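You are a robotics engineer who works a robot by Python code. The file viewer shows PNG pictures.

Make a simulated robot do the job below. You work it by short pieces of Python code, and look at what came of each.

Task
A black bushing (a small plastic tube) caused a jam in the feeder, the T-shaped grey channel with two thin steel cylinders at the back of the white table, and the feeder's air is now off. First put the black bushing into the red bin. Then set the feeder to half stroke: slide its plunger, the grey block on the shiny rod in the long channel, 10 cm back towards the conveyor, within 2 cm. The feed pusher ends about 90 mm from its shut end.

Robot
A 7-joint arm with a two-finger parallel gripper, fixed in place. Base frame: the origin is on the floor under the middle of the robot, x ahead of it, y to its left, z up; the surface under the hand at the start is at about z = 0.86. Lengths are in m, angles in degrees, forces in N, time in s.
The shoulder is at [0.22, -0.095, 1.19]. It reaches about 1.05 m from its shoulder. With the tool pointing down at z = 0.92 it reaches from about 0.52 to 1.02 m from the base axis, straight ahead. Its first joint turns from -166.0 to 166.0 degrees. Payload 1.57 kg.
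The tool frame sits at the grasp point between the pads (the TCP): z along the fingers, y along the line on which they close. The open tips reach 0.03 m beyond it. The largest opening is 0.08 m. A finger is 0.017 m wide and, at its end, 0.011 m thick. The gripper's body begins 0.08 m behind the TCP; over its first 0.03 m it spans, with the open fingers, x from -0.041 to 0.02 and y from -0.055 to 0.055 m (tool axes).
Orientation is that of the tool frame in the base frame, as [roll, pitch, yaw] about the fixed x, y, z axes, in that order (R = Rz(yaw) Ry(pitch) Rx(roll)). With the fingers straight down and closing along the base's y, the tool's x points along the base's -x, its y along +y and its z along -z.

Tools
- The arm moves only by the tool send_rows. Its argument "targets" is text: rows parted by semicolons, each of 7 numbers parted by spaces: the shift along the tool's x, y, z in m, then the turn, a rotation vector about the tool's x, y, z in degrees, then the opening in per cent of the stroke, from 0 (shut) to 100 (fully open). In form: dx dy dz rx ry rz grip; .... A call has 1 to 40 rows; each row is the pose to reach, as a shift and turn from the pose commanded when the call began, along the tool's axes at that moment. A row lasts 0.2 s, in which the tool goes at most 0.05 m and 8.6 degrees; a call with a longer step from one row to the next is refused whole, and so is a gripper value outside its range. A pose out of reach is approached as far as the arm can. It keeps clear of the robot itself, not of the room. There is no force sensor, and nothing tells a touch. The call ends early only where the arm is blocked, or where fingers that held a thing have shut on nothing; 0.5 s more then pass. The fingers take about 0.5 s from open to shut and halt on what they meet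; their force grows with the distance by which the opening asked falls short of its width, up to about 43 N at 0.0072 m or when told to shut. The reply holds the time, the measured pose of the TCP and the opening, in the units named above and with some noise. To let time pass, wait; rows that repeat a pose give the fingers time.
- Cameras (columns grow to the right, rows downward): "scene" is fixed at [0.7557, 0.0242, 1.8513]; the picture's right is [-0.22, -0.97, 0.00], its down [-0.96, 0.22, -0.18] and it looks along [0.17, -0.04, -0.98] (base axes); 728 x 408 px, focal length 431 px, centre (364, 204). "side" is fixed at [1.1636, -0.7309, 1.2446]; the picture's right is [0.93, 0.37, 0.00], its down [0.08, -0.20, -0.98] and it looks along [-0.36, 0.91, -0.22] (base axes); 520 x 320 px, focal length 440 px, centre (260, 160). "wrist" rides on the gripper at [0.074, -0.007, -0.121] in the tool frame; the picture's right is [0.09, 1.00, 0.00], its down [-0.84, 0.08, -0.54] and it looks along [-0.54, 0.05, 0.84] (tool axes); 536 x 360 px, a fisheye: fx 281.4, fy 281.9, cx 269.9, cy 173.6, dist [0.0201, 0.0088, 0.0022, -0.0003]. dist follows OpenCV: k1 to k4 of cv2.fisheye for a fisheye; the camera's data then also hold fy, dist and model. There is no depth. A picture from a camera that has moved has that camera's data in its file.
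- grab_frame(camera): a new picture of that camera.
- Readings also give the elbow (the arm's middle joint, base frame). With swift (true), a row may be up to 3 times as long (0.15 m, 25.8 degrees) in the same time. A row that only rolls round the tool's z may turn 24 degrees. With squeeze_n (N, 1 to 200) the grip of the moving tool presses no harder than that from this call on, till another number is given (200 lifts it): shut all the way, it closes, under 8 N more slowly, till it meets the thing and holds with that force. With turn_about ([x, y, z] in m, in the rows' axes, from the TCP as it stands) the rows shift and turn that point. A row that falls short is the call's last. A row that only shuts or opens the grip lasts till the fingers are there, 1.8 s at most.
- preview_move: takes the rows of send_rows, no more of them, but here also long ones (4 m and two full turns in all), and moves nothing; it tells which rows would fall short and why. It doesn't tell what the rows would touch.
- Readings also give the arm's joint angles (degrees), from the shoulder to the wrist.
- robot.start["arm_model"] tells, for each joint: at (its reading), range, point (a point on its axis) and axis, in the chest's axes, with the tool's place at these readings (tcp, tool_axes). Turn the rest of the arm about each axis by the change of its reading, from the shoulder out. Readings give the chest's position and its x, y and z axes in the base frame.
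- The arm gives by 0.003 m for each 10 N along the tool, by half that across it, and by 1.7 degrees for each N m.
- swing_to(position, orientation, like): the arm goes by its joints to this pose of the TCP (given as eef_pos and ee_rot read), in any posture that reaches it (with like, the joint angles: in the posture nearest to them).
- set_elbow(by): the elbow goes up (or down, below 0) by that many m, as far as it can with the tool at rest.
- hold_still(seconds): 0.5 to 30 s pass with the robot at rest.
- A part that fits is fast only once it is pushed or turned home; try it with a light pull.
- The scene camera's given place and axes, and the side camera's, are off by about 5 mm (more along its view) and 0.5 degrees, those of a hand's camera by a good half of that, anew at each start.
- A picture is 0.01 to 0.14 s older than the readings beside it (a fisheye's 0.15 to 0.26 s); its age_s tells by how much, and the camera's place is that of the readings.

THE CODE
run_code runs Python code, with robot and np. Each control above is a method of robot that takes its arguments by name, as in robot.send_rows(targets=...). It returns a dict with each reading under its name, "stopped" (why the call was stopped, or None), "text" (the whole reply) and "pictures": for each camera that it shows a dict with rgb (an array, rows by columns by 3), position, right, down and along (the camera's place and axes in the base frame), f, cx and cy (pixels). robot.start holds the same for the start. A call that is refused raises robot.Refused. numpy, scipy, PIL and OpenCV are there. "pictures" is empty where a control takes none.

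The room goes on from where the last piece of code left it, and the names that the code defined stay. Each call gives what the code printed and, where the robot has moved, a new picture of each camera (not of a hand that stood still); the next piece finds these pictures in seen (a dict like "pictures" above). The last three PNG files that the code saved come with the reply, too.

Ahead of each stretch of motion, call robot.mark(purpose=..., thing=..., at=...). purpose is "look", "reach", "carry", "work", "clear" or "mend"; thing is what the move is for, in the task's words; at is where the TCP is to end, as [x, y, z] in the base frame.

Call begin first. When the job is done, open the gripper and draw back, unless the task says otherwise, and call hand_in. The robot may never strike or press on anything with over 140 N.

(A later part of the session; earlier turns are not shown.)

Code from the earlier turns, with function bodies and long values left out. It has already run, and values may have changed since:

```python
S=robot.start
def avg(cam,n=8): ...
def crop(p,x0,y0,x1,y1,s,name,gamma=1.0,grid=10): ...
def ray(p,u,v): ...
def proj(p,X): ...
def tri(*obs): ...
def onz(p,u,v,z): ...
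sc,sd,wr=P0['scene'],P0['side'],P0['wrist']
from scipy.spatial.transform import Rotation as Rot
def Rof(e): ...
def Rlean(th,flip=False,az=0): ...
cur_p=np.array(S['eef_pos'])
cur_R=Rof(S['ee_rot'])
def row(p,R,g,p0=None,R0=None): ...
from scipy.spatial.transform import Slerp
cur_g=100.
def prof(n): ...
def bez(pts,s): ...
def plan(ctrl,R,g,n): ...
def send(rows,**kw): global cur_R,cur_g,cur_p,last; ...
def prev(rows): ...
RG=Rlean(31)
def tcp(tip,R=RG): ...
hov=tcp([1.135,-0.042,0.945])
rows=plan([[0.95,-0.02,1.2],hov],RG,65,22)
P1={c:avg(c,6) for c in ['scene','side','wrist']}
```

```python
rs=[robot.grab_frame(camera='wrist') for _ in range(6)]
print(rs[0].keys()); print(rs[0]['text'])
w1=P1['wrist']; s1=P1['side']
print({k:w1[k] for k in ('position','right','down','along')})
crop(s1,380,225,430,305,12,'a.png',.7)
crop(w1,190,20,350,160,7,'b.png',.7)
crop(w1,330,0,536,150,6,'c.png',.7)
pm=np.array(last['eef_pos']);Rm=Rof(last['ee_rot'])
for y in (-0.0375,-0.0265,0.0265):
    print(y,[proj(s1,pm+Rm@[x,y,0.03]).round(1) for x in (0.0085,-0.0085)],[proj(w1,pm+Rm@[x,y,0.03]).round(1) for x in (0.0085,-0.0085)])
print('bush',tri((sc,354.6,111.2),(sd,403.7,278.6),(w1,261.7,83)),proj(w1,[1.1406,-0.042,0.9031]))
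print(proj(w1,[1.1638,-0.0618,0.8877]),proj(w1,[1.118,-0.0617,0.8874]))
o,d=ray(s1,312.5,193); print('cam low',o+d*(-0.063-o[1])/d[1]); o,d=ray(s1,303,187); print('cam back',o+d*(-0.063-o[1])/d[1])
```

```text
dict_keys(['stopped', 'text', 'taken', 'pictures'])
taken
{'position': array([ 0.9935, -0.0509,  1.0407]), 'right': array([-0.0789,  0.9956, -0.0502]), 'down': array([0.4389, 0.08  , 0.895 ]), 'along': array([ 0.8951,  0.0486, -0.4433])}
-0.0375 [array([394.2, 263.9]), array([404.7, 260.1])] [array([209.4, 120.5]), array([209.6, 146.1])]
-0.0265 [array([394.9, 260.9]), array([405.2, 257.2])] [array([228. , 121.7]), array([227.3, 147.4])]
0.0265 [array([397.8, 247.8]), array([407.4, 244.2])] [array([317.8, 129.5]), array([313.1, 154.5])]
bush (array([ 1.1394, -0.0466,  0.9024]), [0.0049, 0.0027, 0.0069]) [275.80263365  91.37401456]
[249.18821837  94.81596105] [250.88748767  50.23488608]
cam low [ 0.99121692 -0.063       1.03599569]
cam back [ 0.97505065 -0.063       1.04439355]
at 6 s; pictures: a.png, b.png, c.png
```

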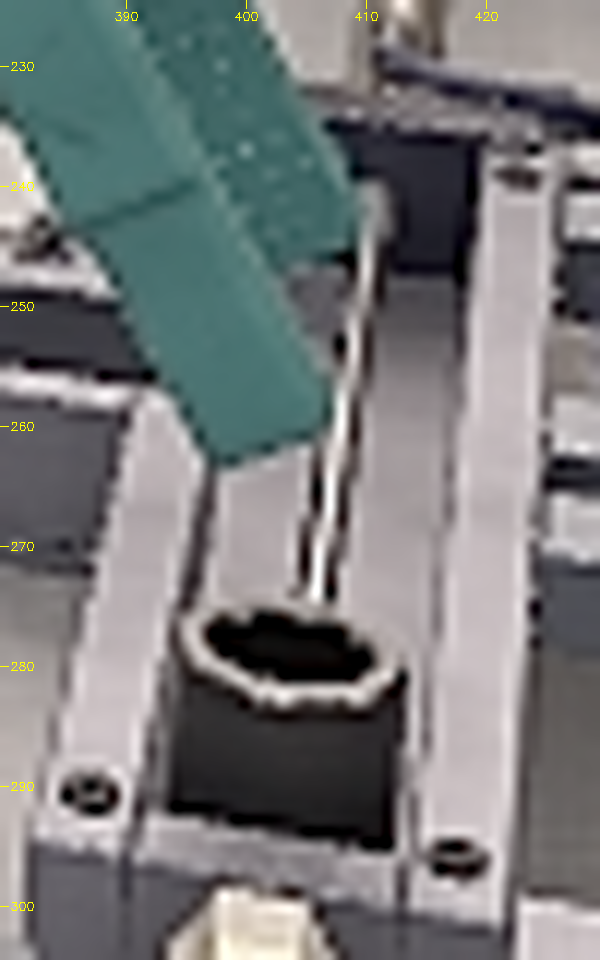

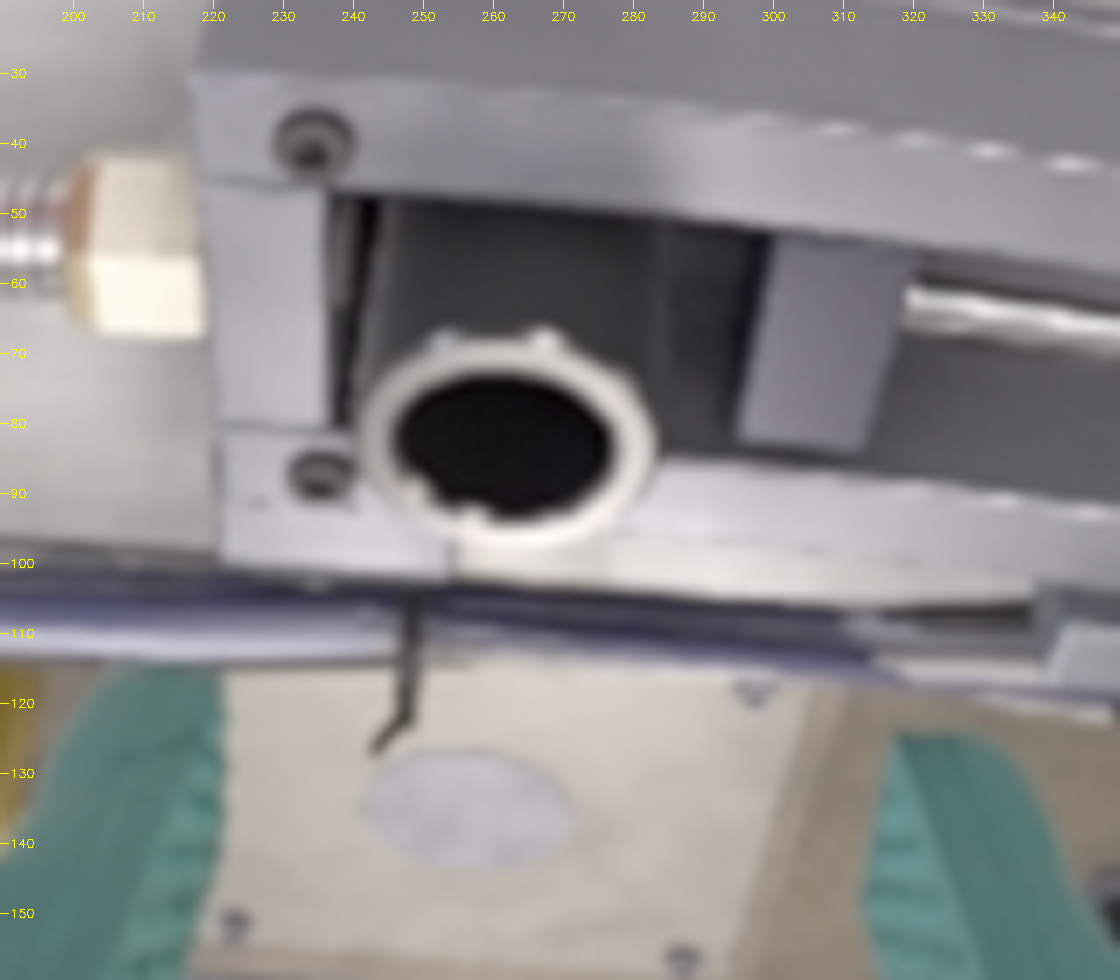

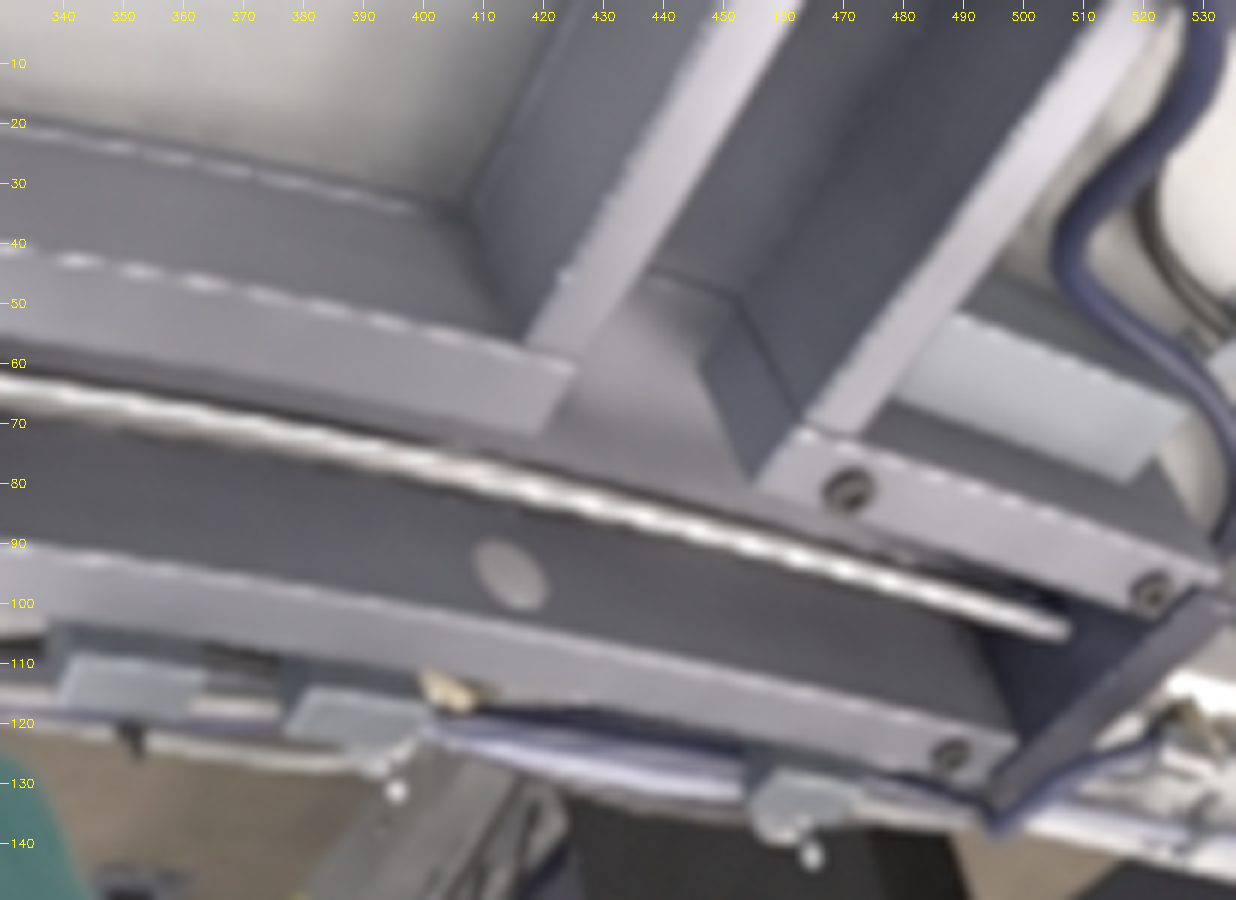

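```python
from scipy.optimize import least_squares
p00=np.array(S['eef_pos']);R00=Rof(S['ee_rot'])
def adj(p,e):
    q=dict(p); M=np.stack([p['right'],p['down'],p['along']],1); u,_,vt=np.linalg.svd(M); M=u@vt
    q['position']=np.array(p['position'])+M@e[:3]; M2=M@Rot.from_rotvec(e[3:6]).as_matrix()
    q['right'],q['down'],q['along']=M2.T; return q
views={'sc':(sc,0),'sd':(sd,1),'w0':(wr,2),'w1':(w1,2)}
pts={'fe':dict(sc=(360.7,102.9),sd=(417.6,296),w1=(235.3,87.3)),
'ne':dict(sc=(364.9,120.7),sd=(387,290.7),w1=(234.5,40.2)),
'fs':dict(sc=(260.9,125),sd=(422.7,239.1),w1=(488.2,125.2)),
'ns':dict(sc=(262.6,143.8),sd=(399.7,234.5),w1=(521.4,98.2)),
'mid':dict(sc=(290,137.7),sd=(396.5,246.8),w1=(470.9,81.2)),
'bush':dict(sc=(354.6,111.2),sd=(403.7,278.6),w1=(261.7,82.8)),
'ps1':dict(sc=(358.5,188),sd=(303.5,268),w0=(204.7,205.7)),
'ps2':dict(sc=(462.7,217.2),sd=(183,316.7),w0=(108.5,152.5)),
'ps3':dict(sc=(371,239),w0=(202.3,159))}
# finger obs: view, pose, sx, side, half width, thickness frac, uv
fo=[('sd',p00,R00,0,-1,.04,.5,(155.6,75.0)),('sd',p00,R00,0,1,.04,.5,(178.9,74.0)),
('sd',pm,Rm,1,-1,.02645,1,(397.6,263.6)),('sd',pm,Rm,-1,-1,.02645,1,(407.2,260.3)),('sd',pm,Rm,-1,1,.02645,0,(409.6,245)),
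('w1',pm,Rm,1,-1,.02645,0,(221.3,115)),('w1',pm,Rm,1,1,.02645,0,(317.3,124.2)),('w0',p00,R00,1,-1,.04,0,(198,114.5)),('w0',p00,R00,1,1,.04,0,(339.3,126.5))]
def solve():
    names=list(pts)
    X0=np.concatenate([tri(*[(views[v][0],*uv) for v,uv in pts[n].items()])[0] for n in names])
    def res(x):
        E=x[:18].reshape(3,6); f=x[18:22]; X=x[22:].reshape(-1,3); V={k:adj(p,E[i]) for k,(p,i) in views.items()}; r=[]
        for n,P in zip(names,X):
            for v,uv in pts[n].items(): r+=list((proj(V[v],P)-uv)/(.7 if v[0]=='w' else .4))
        for v,p,R,sx,s,h,tf,uv in fo:
            r+=list((proj(V[v],p+R@[sx*(.008+f[0]),s*(h+f[1]+tf*(.01+f[2])),.03+f[3]])-uv)/(1. if v[0]=='w' else .5))
        for i,k in enumerate((1,1,.6)): r+=list(E[i,:3]/(k*np.array([.004,.004,.007])))+list(E[i,3:]/np.radians(.4*k))
        r+=list(f/.001); return np.array(r)
    o=least_squares(res,np.r_[np.zeros(22),X0],x_scale=.001); C=np.sqrt(np.diag(np.linalg.inv(o.jac.T@o.jac)))
    print('cost',o.cost,len(o.fun),np.abs(o.fun).max()); E=o.x[:18].reshape(3,6); print(E[:,:3].round(4),np.degrees(E[:,3:]).round(2),o.x[18:22].round(4))
    for n,P,c in zip(names,o.x[22:].reshape(-1,3),C[22:].reshape(-1,3)): print(n,P.round(4),c.round(4))
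    return E,dict(zip(names,o.x[22:].reshape(-1,3)))
E,X=solve()
W1=adj(w1,E[2]);SC=adj(sc,E[0]);SD=adj(sd,E[1])
zt=X['fe'][2]-0.0005
for n,uv in dict(endin_near=(236.3,46.5),endin_far=(236.5,80.5),near_in=(300,52.5),far_in=(300,86),near_in2=(419,72),far_in2=(420,103),pl1=(295.2,82.5),pl2=(313,84)).items(): print(n,onz(W1,*uv,zt),onz(W1,*uv,zt-.003))
print('pl corner',tri((W1,295.2,82.5),(SC,343.3,110.7)),tri((W1,313,84),(SC,338.2,112)))
```

```text
cost 7.480228483702011 92 1.4080457268412585
[[ 0.0019  0.0004 -0.0011]
 [-0.0015 -0.0004  0.0015]
 [ 0.002   0.0026  0.0059]] [[-0.08  0.33  0.25]
 [-0.02 -0.17  0.07]
 [-0.09  0.11 -0.  ]] [-0.0003  0.0008 -0.0005  0.0001]
fe [ 1.159  -0.0694  0.8911] [0.0008 0.0006 0.0011]
ne [ 1.1137 -0.0694  0.891 ] [0.0008 0.0005 0.0011]
fs [1.1587 0.1705 0.8907] [0.0011 0.0015 0.0015]
ns [1.1131 0.175  0.8916] [0.001  0.0015 0.0015]
mid [1.1128 0.1099 0.8912] [0.0009 0.0012 0.0014]
bush [ 1.1362 -0.0495  0.9063] [0.0008 0.0005 0.0011]
ps1 [ 0.9626 -0.0184  0.8786] [0.0008 0.0011 0.0014]
ps2 [ 0.8418 -0.2344  0.879 ] [0.0012 0.0012 0.0015]
ps3 [ 0.8415 -0.019   0.8774] [0.0016 0.0013 0.0044]
endin_near [ 1.1194 -0.0683  0.8906] [ 1.1218 -0.0687  0.8876]
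endin_far [ 1.1518 -0.0685  0.8906] [ 1.1549 -0.0689  0.8876]
near_in [ 1.1196 -0.0261  0.8906] [ 1.122  -0.0257  0.8876]
far_in [ 1.1516 -0.0209  0.8906] [ 1.1547 -0.0203  0.8876]
near_in2 [1.1179 0.0624 0.8906] [1.1203 0.0646 0.8876]
far_in2 [1.1496 0.0808 0.8906] [1.1527 0.0834 0.8876]
pl1 [ 1.1485 -0.025   0.8906] [ 1.1514 -0.0245  0.8876]
pl2 [ 1.1479 -0.0117  0.8906] [ 1.1508 -0.011   0.8876]
pl corner (array([ 1.1502, -0.025 ,  0.889 ]), [0.0003, 0.0003]) (array([ 1.1492, -0.0121,  0.8898]), [0.0008, 0.0008])
at 6 s; pictures: none, as the robot has not moved
```

```python
cur_p=pm.copy()
G=tcp([1.140,-0.0495,0.898])
robot.mark(purpose='reach',thing='black bushing',at=[float(v) for v in G])
send(plan([G+[0,0,.025],G],RG,60,6))
P2={c:avg(c,6) for c in ['side','wrist']}
crop(P2['side'],370,240,440,315,12,'a.png',.7)
crop(P2['wrist'],180,60,360,200,6,'b.png',.7)
```

```text
time: 7.0
eef_pos: [1.1256, -0.051, 0.9235]
ee_rot: [-179.8, 30.8, 180.0]
width: 0.0501
joint angles: [-3.8, 75.1, -1.3, 42.8, -10.9, 36.3, -4.3]
elbow: [0.6477, -0.0665, 1.2624]
joints allow a turn about the tool's z of: [210.0, -190.0]
chest position: [0.2211, -0.0002, 1.1894]
chest axes: [[1.0, 0.0, -0.0012], [0.0, 1.0, 0.0004], [0.0012, -0.0004, 1.0]]
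stopped None err [ 0.0011 -0.0015 -0.0002] [-0.17  0.2  -0.1 ]
at 7 s; pictures: scene, wrist, side, a.png, b.png
```

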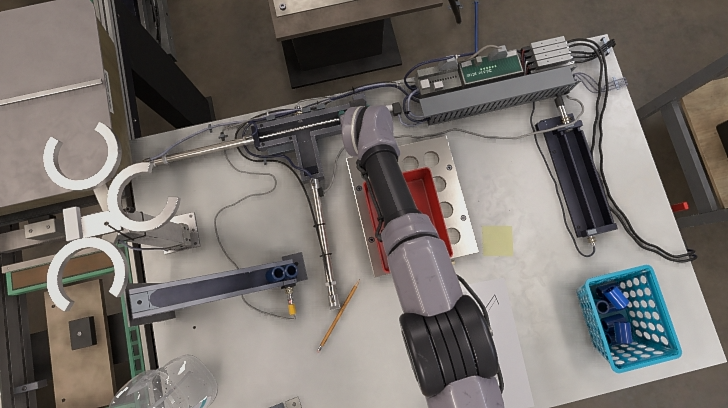

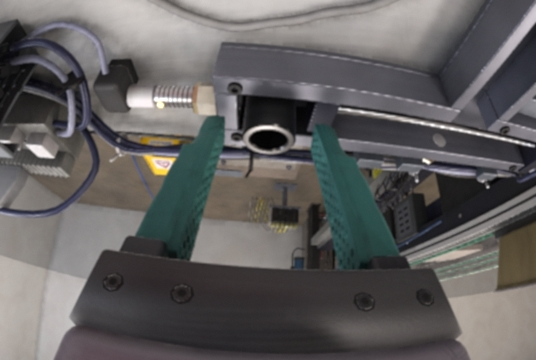

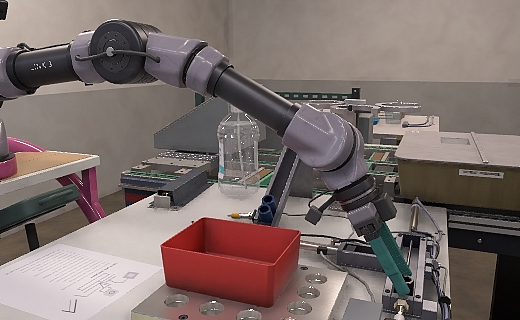

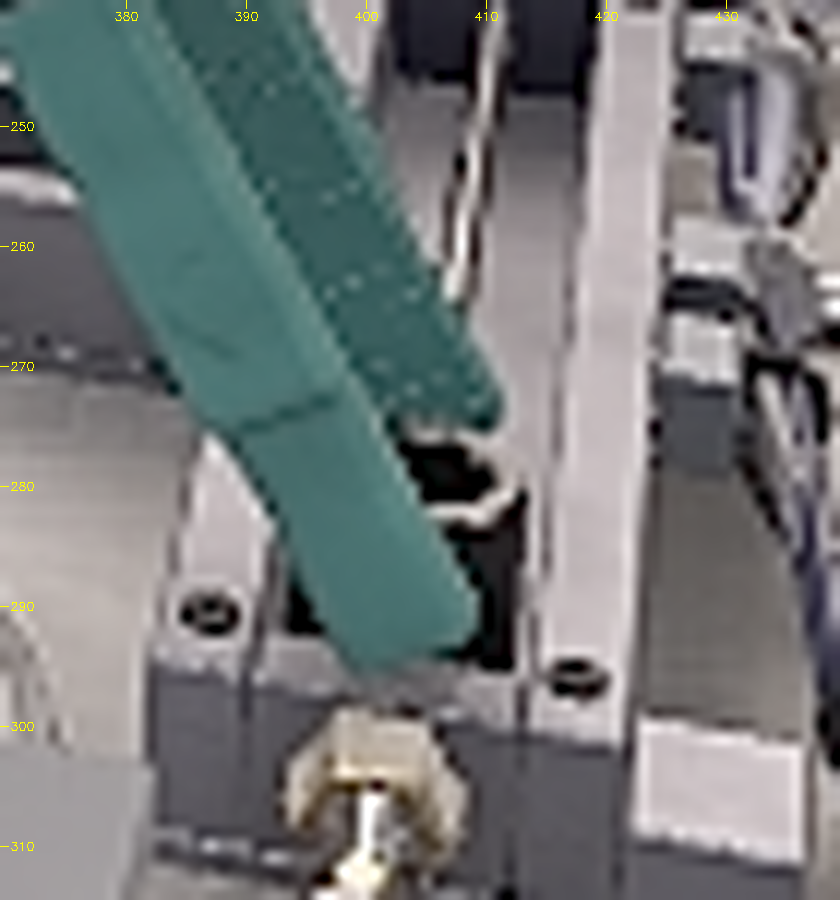

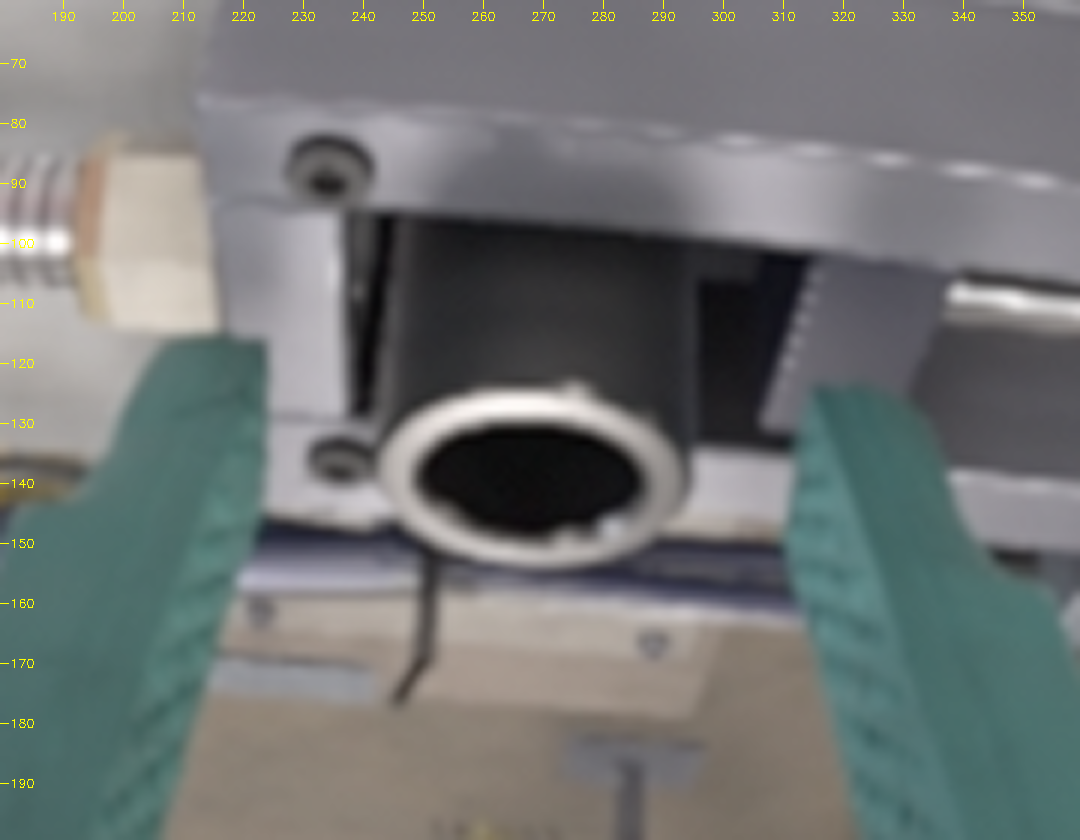

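```python
p2m=np.array(last['eef_pos']);R2m=Rof(last['ee_rot'])
send([(cur_p,RG,0)],squeeze_n=30)
if 0.024<last['width']<0.034:
    robot.mark(purpose='carry',thing='black bushing',at=[0.86,-0.10,0.945])
    send(plan([G+[0,0,.07],G+[0,0,.10],G+[-0.03,-0.005,.125]],RG,0,9))
    P3={c:avg(c,4) for c in ['side','wrist','scene']}
    crop(P3['side'],340,170,450,320,7,'a.png',.7)
    crop(P3['wrist'],170,0,370,200,5,'b.png',.7)
```

```text
time: 8.2
eef_pos: [1.1259, -0.0511, 0.9232]
ee_rot: [-179.8, 31.0, -179.9]
width: 0.029
joint angles: [-3.8, 75.1, -1.3, 42.9, -10.9, 35.9, -4.2]
elbow: [0.6477, -0.0665, 1.2624]
joints allow a turn about the tool's z of: [210.0, -190.0]
chest position: [0.2211, -0.0002, 1.1894]
chest axes: [[1.0, 0.0, -0.0013], [0.0, 1.0, 0.0004], [0.0013, -0.0004, 1.0]]
stopped None err [ 0.0014 -0.0016 -0.0005] [-0.17 -0.   -0.  ]
time: 10.3
eef_pos: [1.0951, -0.0526, 1.0478]
ee_rot: [-179.8, 31.0, 180.0]
width: 0.029
joint angles: [-3.8, 59.4, -1.4, 56.7, -11.2, 38.1, -5.4]
elbow: [0.6174, -0.0711, 1.3792]
joints allow a turn about the tool's z of: [210.0, -190.0]
chest position: [0.221, -0.0002, 1.1895]
chest axes: [[1.0, 0.0, -0.0012], [0.0, 1.0, 0.0004], [0.0012, -0.0004, 1.0]]
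stopped None err [ 0.0006  0.0019 -0.0009] [-0.17 -0.   -0.1 ]
at 10 s; pictures: scene, wrist, side, a.png, b.png
```

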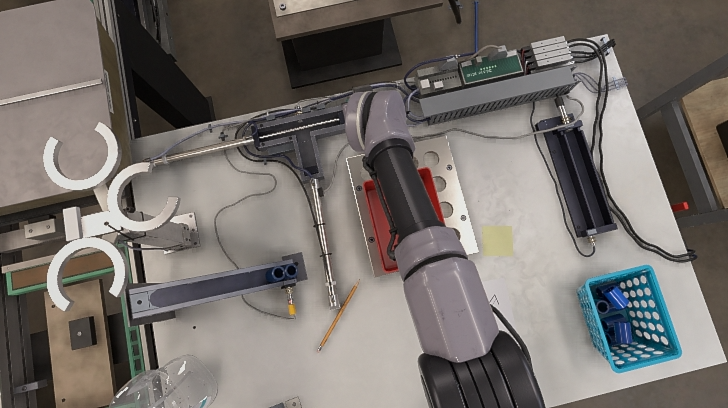

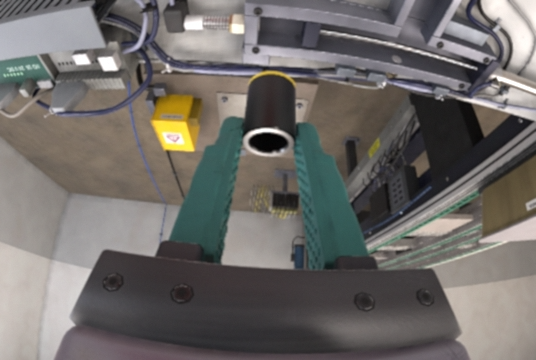

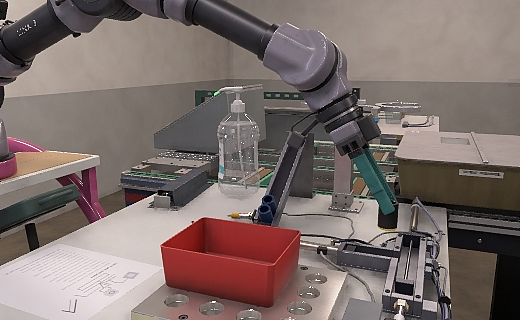

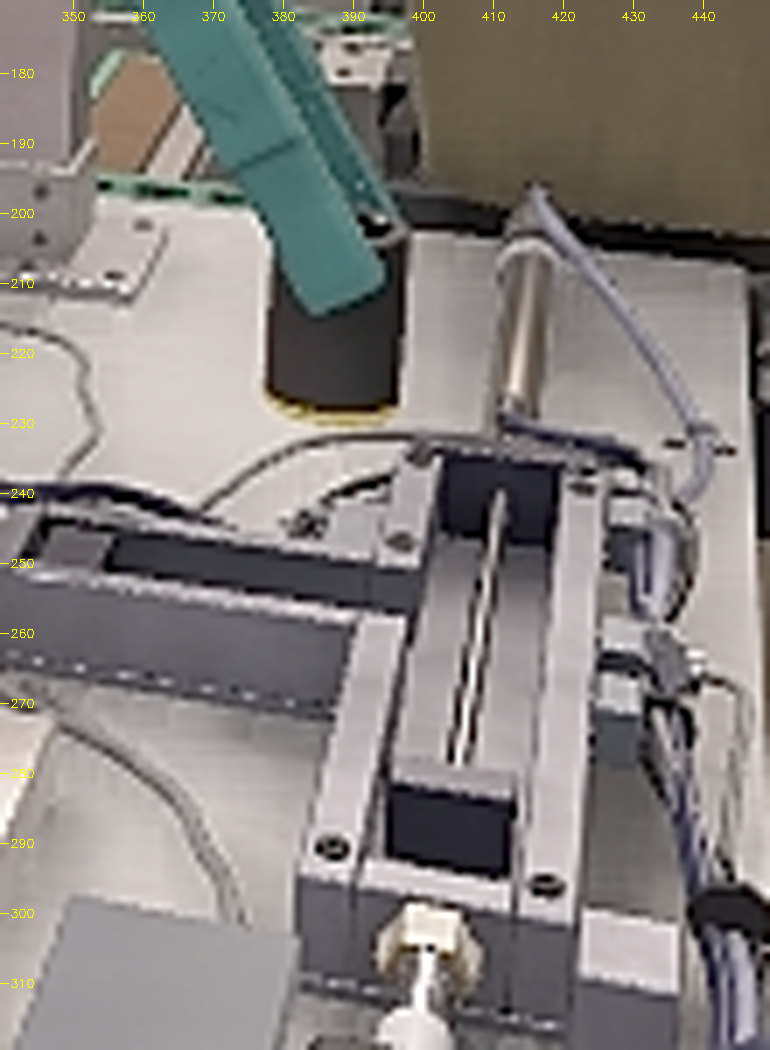

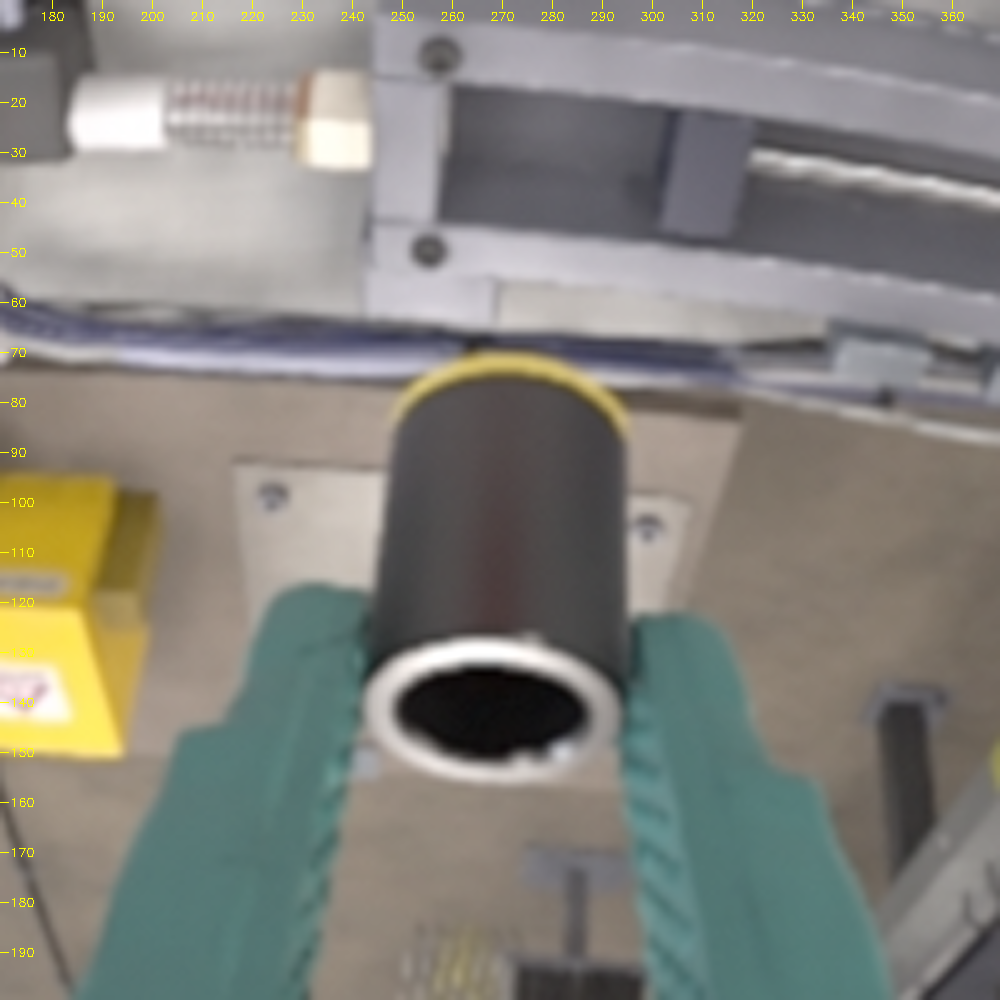

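```python
W0=adj(wr,E[2]); W3=adj(P3['wrist'],E[2]); W2=adj(P2['wrist'],E[2])
p3m=np.array(last['eef_pos'])
print('top',tri((W3,267.8,141.3),(SD,387.5,201.5)),'before',tri((W2,268,139.2),(SD,403.7,278.6),(W1,261.7,82.8)))
o,d=ray(SD,386.5,230.3); print('bottom front',o+d*(-0.0675-o[1])/d[1])
o,d=ray(W3,272,70); print('bottom near',o+d*(1.091-o[0])/d[0])
print('screws',tri((W2,234.3,88),(W1,234.5,40.2),(W3,257.4,10.3),(SD,387,290.7)),tri((W2,236,136),(W1,235.3,87.3),(W3,255.3,49.5),(SD,417.6,296)))
print('plunger',tri((SD,413,283),(W1,295.2,82.5),(W2,306,130.7),(W3,301.5,46)))
o,d=ray(SD,394.7,281); print(o+d*(-0.025-o[1])/d[1])
print('bin',tri((SC,363.5,182),(SD,299.5,231)),tri((SC,428.5,167.5),(SD,273,264.5)),tri((SC,451,256),(SD,160.5,245.5)),tri((SC,385,271),(SD,203,217)))
for z in (.878,.882,.886,.89): print(z,'farwall',onz(SC,394,184.3,z),onz(W0,180,201.7,z),'leftwall',onz(SC,376.5,229,z),onz(SD,240,256,z))
crop(sd,190,235,290,275,11,'a.png',.8)
crop(wr,155,160,215,235,12,'b.png',.8)
```

```text
top (array([ 1.1043, -0.0533,  1.0325]), [0.0003, 0.0003]) before (array([ 1.1362, -0.0495,  0.9061]), [0.0004, 0.0002, 0.0002])
bottom front [ 1.1066405  -0.0675      0.99046908]
bottom near [ 1.091      -0.05396762  0.9913746 ]
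screws (array([ 1.1133, -0.0694,  0.8908]), [0.0002, 0.0006, 0.0009, 0.0002]) (array([ 1.1588, -0.0693,  0.8907]), [0.0004, 0.0004, 0.0005, 0.0005])
plunger (array([ 1.15  , -0.0248,  0.8885]), [0.0006, 0.0005, 0.001, 0.0004])
[ 1.12150054 -0.025       0.88709928]
bin (array([ 0.9568, -0.0287,  0.9529]), [0.0003, 0.0003]) (array([ 0.9575, -0.1714,  0.9539]), [0.0015, 0.0015]) (array([ 0.7627, -0.1694,  0.9518]), [0.0004, 0.0004]) (array([ 0.7639, -0.0286,  0.9531]), [0.0001, 0.0001])
0.878 farwall [ 0.9526 -0.1003  0.878 ] [ 0.9589 -0.0768  0.878 ] leftwall [ 0.8607 -0.0365  0.878 ] [ 0.8341 -0.0138  0.878 ]
0.882 farwall [ 0.9517 -0.0998  0.882 ] [ 0.9556 -0.0754  0.882 ] leftwall [ 0.8602 -0.0363  0.882 ] [ 0.8377 -0.0216  0.882 ]
0.886 farwall [ 0.9509 -0.0993  0.886 ] [ 0.9522 -0.074   0.886 ] leftwall [ 0.8598 -0.036   0.886 ] [ 0.8413 -0.0294  0.886 ]
0.89 farwall [ 0.9501 -0.0988  0.89  ] [ 0.9488 -0.0726  0.89  ] leftwall [ 0.8593 -0.0358  0.89  ] [ 0.8448 -0.0372  0.89  ]
at 10 s; pictures: a.png, b.png
```

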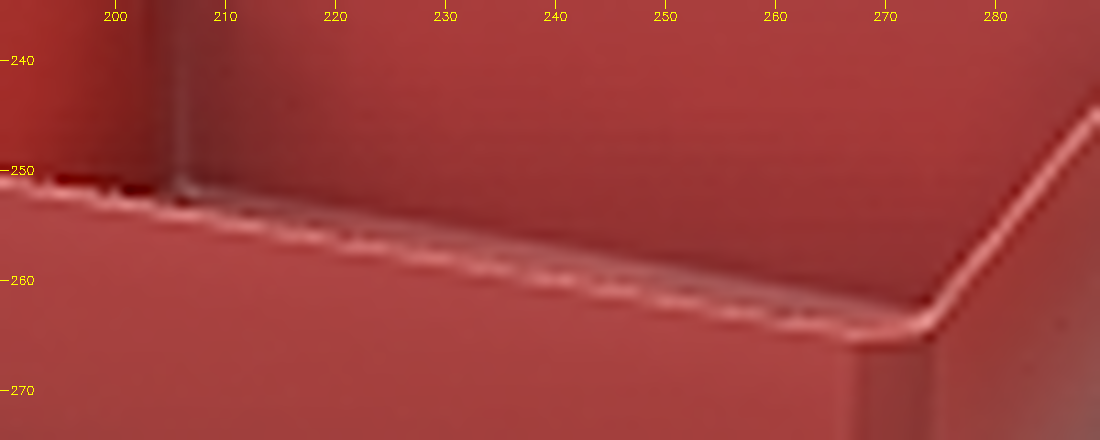

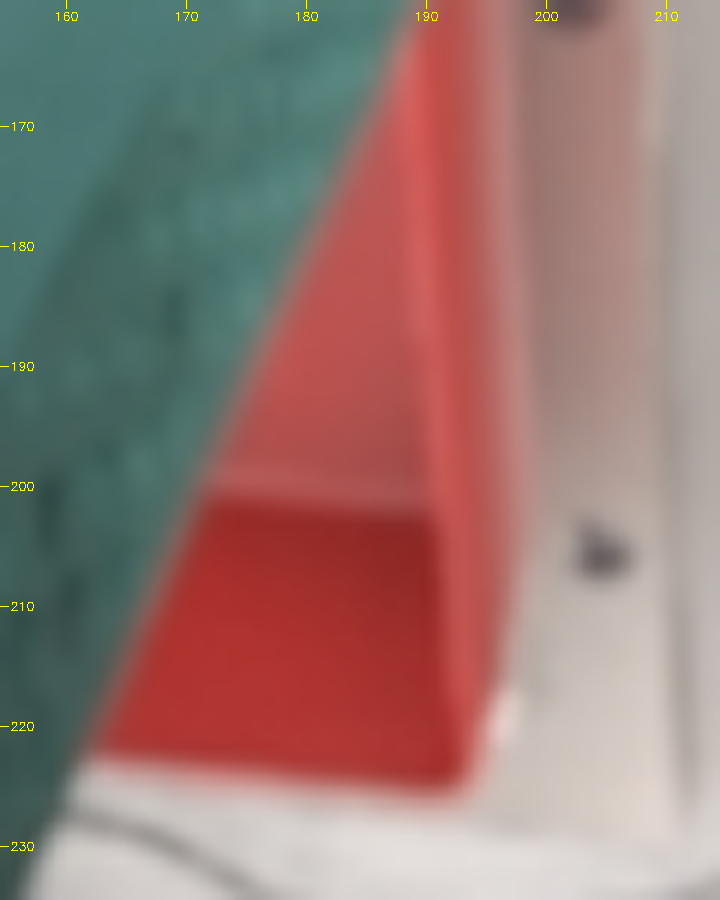

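```python
print('plate corners',tri((SC,346,158),(SD,347.5,272.5),(W0,211.5,229)),tri((SC,478.3,251),(SD,130.5,311),(W0,97,115)))
o,d=ray(SD,220,297); print('bin bottom',o+d*(-0.167-o[1])/d[1])
print('hole',tri((SC,368.3,172.3),(SD,315.5,278.3)),tri((SC,451.8,235.5),(SD,176,300)))
```

```text
plate corners (array([ 1.0392, -0.0058,  0.8772]), [0.0005, 0.0009, 0.0012]) (array([ 0.7574, -0.2481,  0.8758]), [0.0024, 0.0014, 0.0031])
bin bottom [ 0.86847466 -0.167       0.88034588]
hole (array([ 0.9932, -0.0491,  0.8791]), [0.0005, 0.0005]) (array([ 0.8073, -0.1989,  0.8793]), [0.0002, 0.0002])
at 10 s; pictures: none, as the robot has not moved
```

```python
B=np.array([0.872,-0.10,0.9425])
rows=plan([[0.90,-0.10,1.08],[0.872,-0.10,1.07],B],RG,0,14)
print(np.array([r[0] for r in rows]).round(3)); prev(rows)
robot.mark(purpose='carry',thing='black bushing',at=[float(v) for v in B])
send(rows)
P4={c:avg(c,4) for c in ['side','wrist']}
crop(P4['wrist'],150,0,390,200,5,'b.png',.8)
```

```text
[[ 1.09  -0.056  1.049]
 [ 1.078 -0.058  1.051]
 [ 1.059 -0.063  1.054]
 [ 1.034 -0.068  1.058]
 [ 1.005 -0.075  1.061]
 [ 0.974 -0.082  1.063]
 [ 0.941 -0.088  1.063]
 [ 0.909 -0.095  1.054]
 [ 0.886 -0.098  1.033]
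 [ 0.876 -0.1    1.005]
 [ 0.873 -0.1    0.98 ]
 [ 0.872 -0.1    0.96 ]
 [ 0.872 -0.1    0.947]
 [ 0.872 -0.1    0.942]]
every row is in reach
time: 13.4
eef_pos: [0.8713, -0.1005, 0.9418]
ee_rot: [-179.8, 31.0, 180.0]
width: 0.029
joint angles: [0.0, 45.0, -0.4, 110.1, -0.8, -7.1, 4.1]
elbow: [0.5565, -0.0963, 1.4694]
joints allow a turn about the tool's z of: [250.0, -340.0]
chest position: [0.2209, -0.0004, 1.1895]
chest axes: [[1.0, 0.0, -0.0011], [0.0, 1.0, 0.0005], [0.0011, -0.0005, 1.0]]
stopped None err [-0.0007 -0.0005 -0.0007] [-0.17  0.   -0.1 ]
at 13 s; pictures: scene, wrist, side, b.png
```

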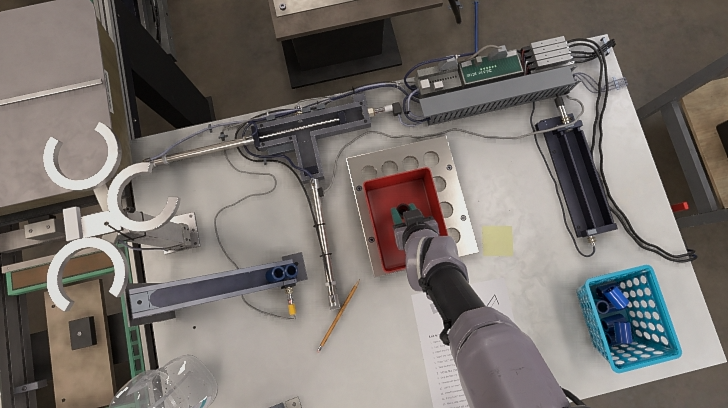

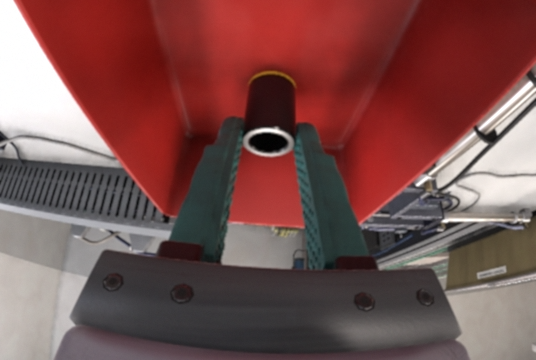

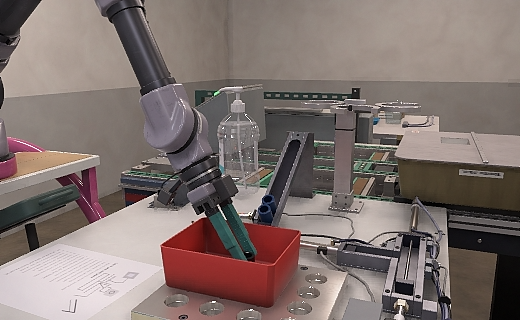

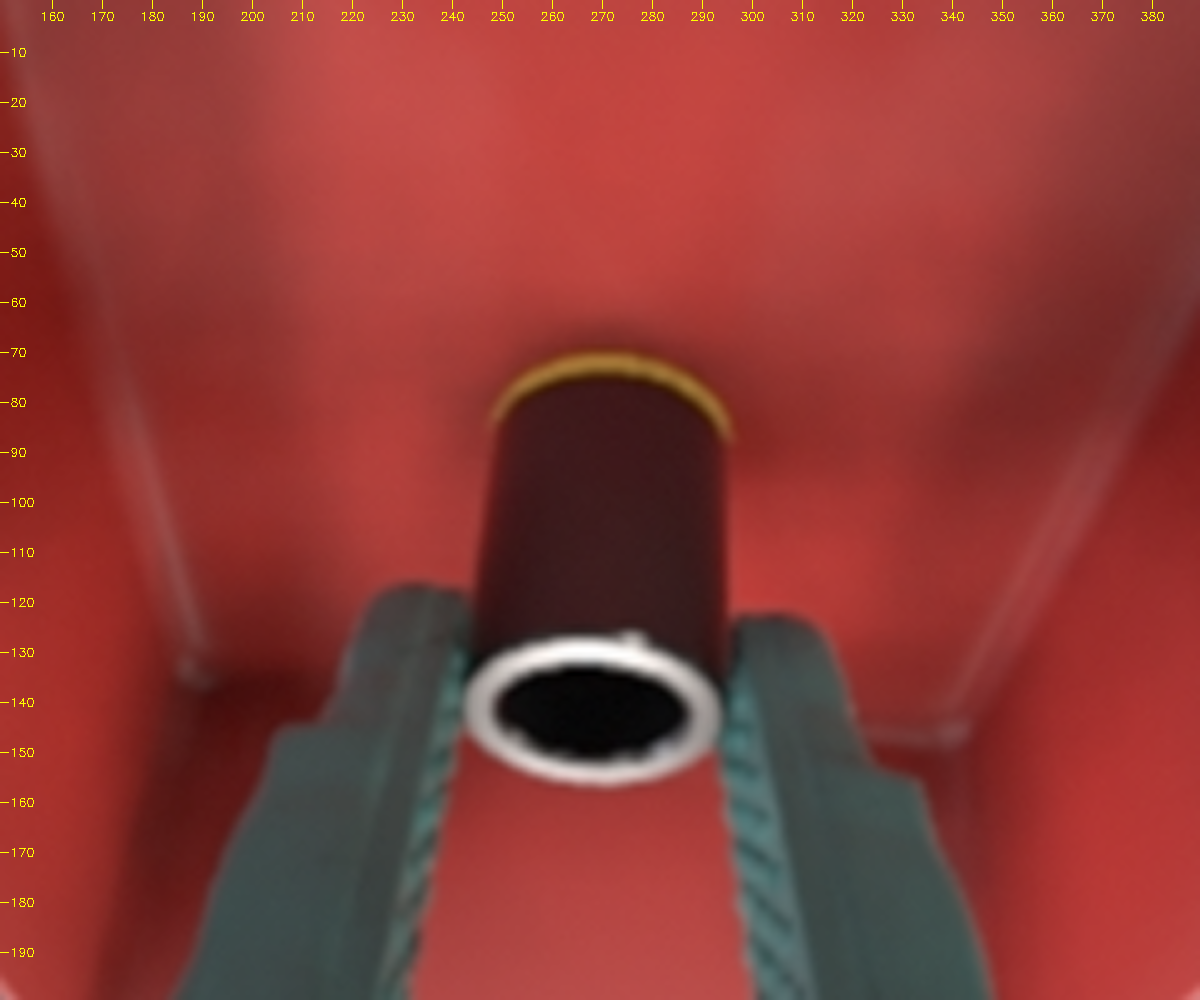

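```python
robot.mark(purpose='clear',thing='black bushing',at=[0.875,-0.10,1.0])
send([(cur_p,RG,58)])
H=tcp([1.140,-0.046,0.912])
rows=plan([[0.868,-0.10,1.10],[1.0,-0.07,1.07],H+[0,0,.11],H],RG,0,17)
gs=np.interp(np.arange(17),[0,4,12,16],[58,58,0,0])
rows=[(p,R,g) for (p,R,_),g in zip(rows,gs)]
print(np.array([np.r_[r[0]+0.03*RG[:,2],r[2]] for r in rows]).round(3)); prev(rows)
robot.mark(purpose='reach',thing='plunger',at=[float(v) for v in tcp([1.140,-0.046,0.880])])
send(rows)
P5={c:avg(c,4) for c in ['side','wrist']}
crop(P5['side'],370,240,440,315,12,'a.png',.7)
crop(P5['wrist'],180,40,360,180,6,'b.png',.7)
```

```text
time: 14.2
eef_pos: [0.8721, -0.0991, 0.9417]
ee_rot: [-179.9, 31.0, 180.0]
width: 0.0458
joint angles: [0.0, 45.0, -0.4, 110.0, -0.8, -7.0, 4.1]
elbow: [0.5545, -0.0966, 1.467]
joints allow a turn about the tool's z of: [250.0, -340.0]
chest position: [0.2209, -0.0003, 1.1895]
chest axes: [[1.0, 0.0, -0.0011], [0.0, 1.0, 0.0005], [0.0011, -0.0005, 1.0]]
stopped None err [ 0.0001  0.0009 -0.0008] [-0.09  0.   -0.05]
[[ 8.870e-01 -1.000e-01  9.210e-01  5.800e+01]
 [ 8.880e-01 -1.000e-01  9.320e-01  5.800e+01]
 [ 8.890e-01 -9.900e-02  9.490e-01  5.800e+01]
 [ 8.940e-01 -9.800e-02  9.710e-01  5.800e+01]
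 [ 9.060e-01 -9.500e-02  9.960e-01  5.800e+01]
 [ 9.280e-01 -9.000e-02  1.016e+00  5.075e+01]
 [ 9.570e-01 -8.400e-02  1.029e+00  4.350e+01]
 [ 9.910e-01 -7.700e-02  1.032e+00  3.625e+01]
 [ 1.025e+00 -7.000e-02  1.028e+00  2.900e+01]
 [ 1.057e+00 -6.300e-02  1.019e+00  2.175e+01]
 [ 1.086e+00 -5.700e-02  1.004e+00  1.450e+01]
 [ 1.110e+00 -5.200e-02  9.860e-01  7.250e+00]
 [ 1.126e+00 -4.900e-02  9.650e-01  0.000e+00]
 [ 1.135e+00 -4.700e-02  9.440e-01  0.000e+00]
 [ 1.139e+00 -4.600e-02  9.270e-01  0.000e+00]
 [ 1.140e+00 -4.600e-02  9.160e-01  0.000e+00]
 [ 1.140e+00 -4.600e-02  9.120e-01  0.000e+00]]
every row is in reach
time: 17.9
eef_pos: [1.1259, -0.0463, 0.9371]
ee_rot: [179.8, 31.0, 179.7]
width: 0.0
joint angles: [-4.2, 73.7, -1.8, 43.7, -9.9, 36.6, -4.7]
elbow: [0.6461, -0.0671, 1.2732]
joints allow a turn about the tool's z of: [210.0, -180.0]
chest position: [0.2216, -0.0003, 1.1888]
chest axes: [[1.0, 0.0, -0.0013], [0.0, 1.0, 0.0004], [0.0013, -0.0004, 1.0]]
stopped None err [ 0.0014 -0.0003 -0.0006] [ 0.17 -0.   -0.2 ]
at 18 s; pictures: scene, wrist, side, a.png, b.png
```

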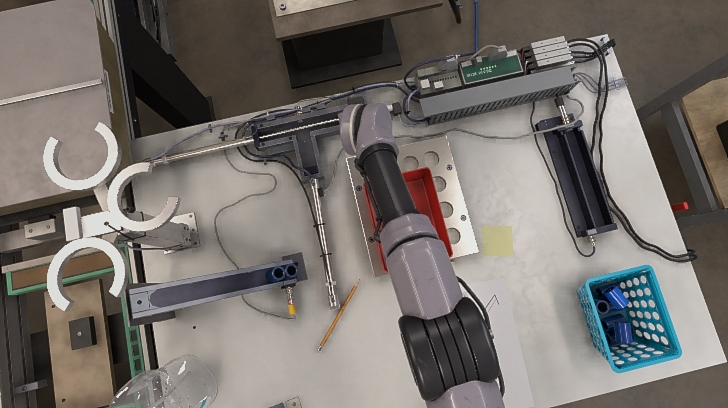

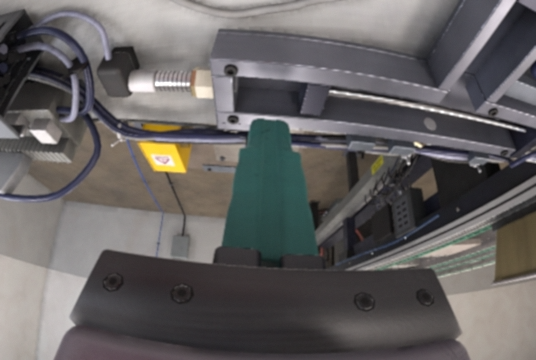

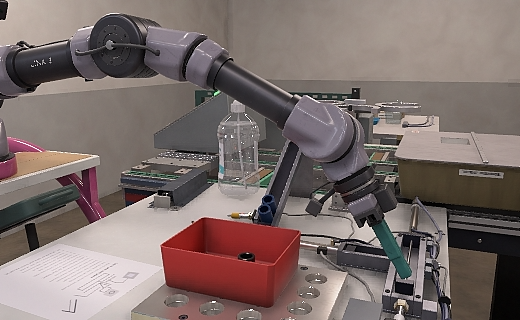

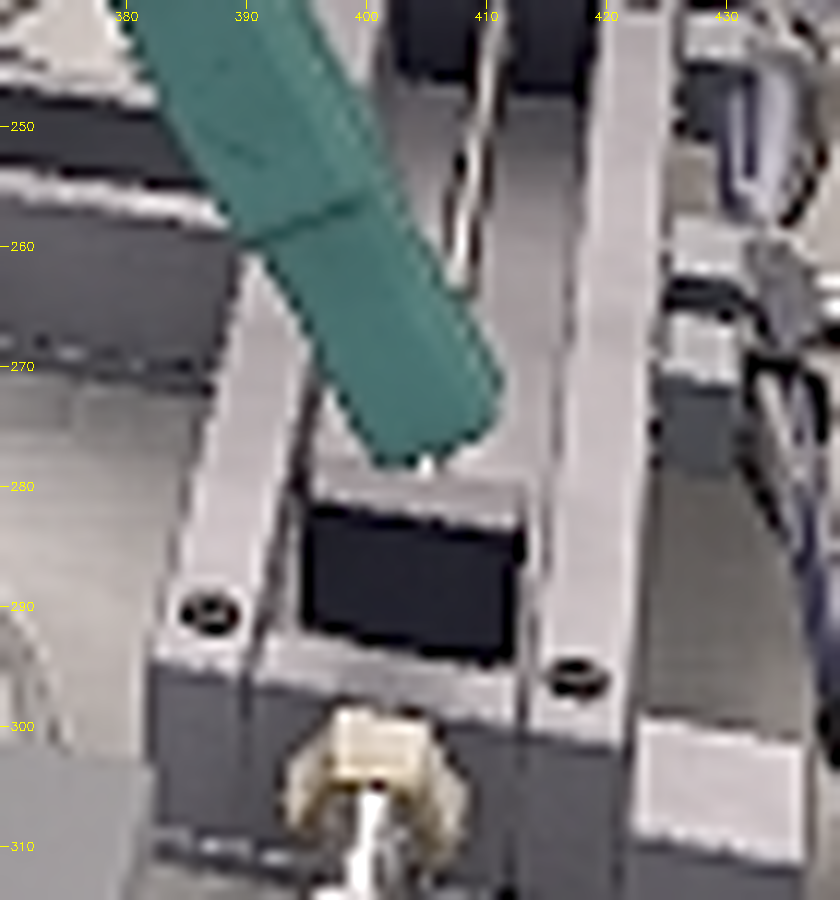

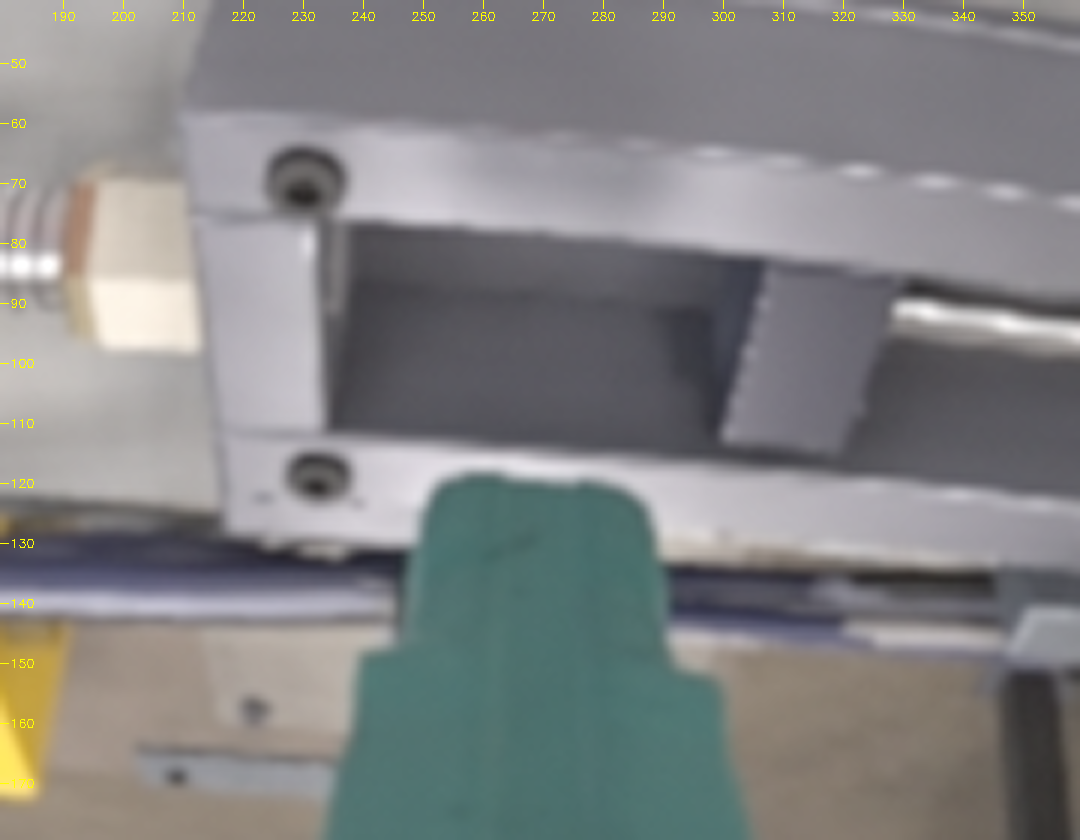

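```python
D=tcp([1.139,-0.0445,0.8805])
send(plan([D],RG,0,5))
P6={c:avg(c,4) for c in ['side','wrist']}
crop(P6['side'],370,240,440,315,12,'a.png',.7)
crop(P6['wrist'],180,60,360,200,6,'b.png',.7)
F=tcp([1.1385,0.0645,0.8805]); prev(plan([F],RG,0,14))
```

```text
time: 19.4
eef_pos: [1.1245, -0.0453, 0.9055]
ee_rot: [179.9, 31.1, 179.8]
width: 0.0
joint angles: [-4.3, 76.4, -1.8, 42.7, -9.5, 34.5, -3.9]
elbow: [0.6486, -0.0637, 1.2546]
joints allow a turn about the tool's z of: [200.0, -190.0]
chest position: [0.2215, -0.0003, 1.1888]
chest axes: [[1.0, 0.0, -0.0013], [0.0, 1.0, 0.0004], [0.0013, -0.0004, 1.0]]
stopped None err [ 0.001  -0.0008 -0.0007] [ 0.09 -0.1  -0.15]
every row is in reach
at 19 s; pictures: scene, wrist, side, a.png, b.png
```

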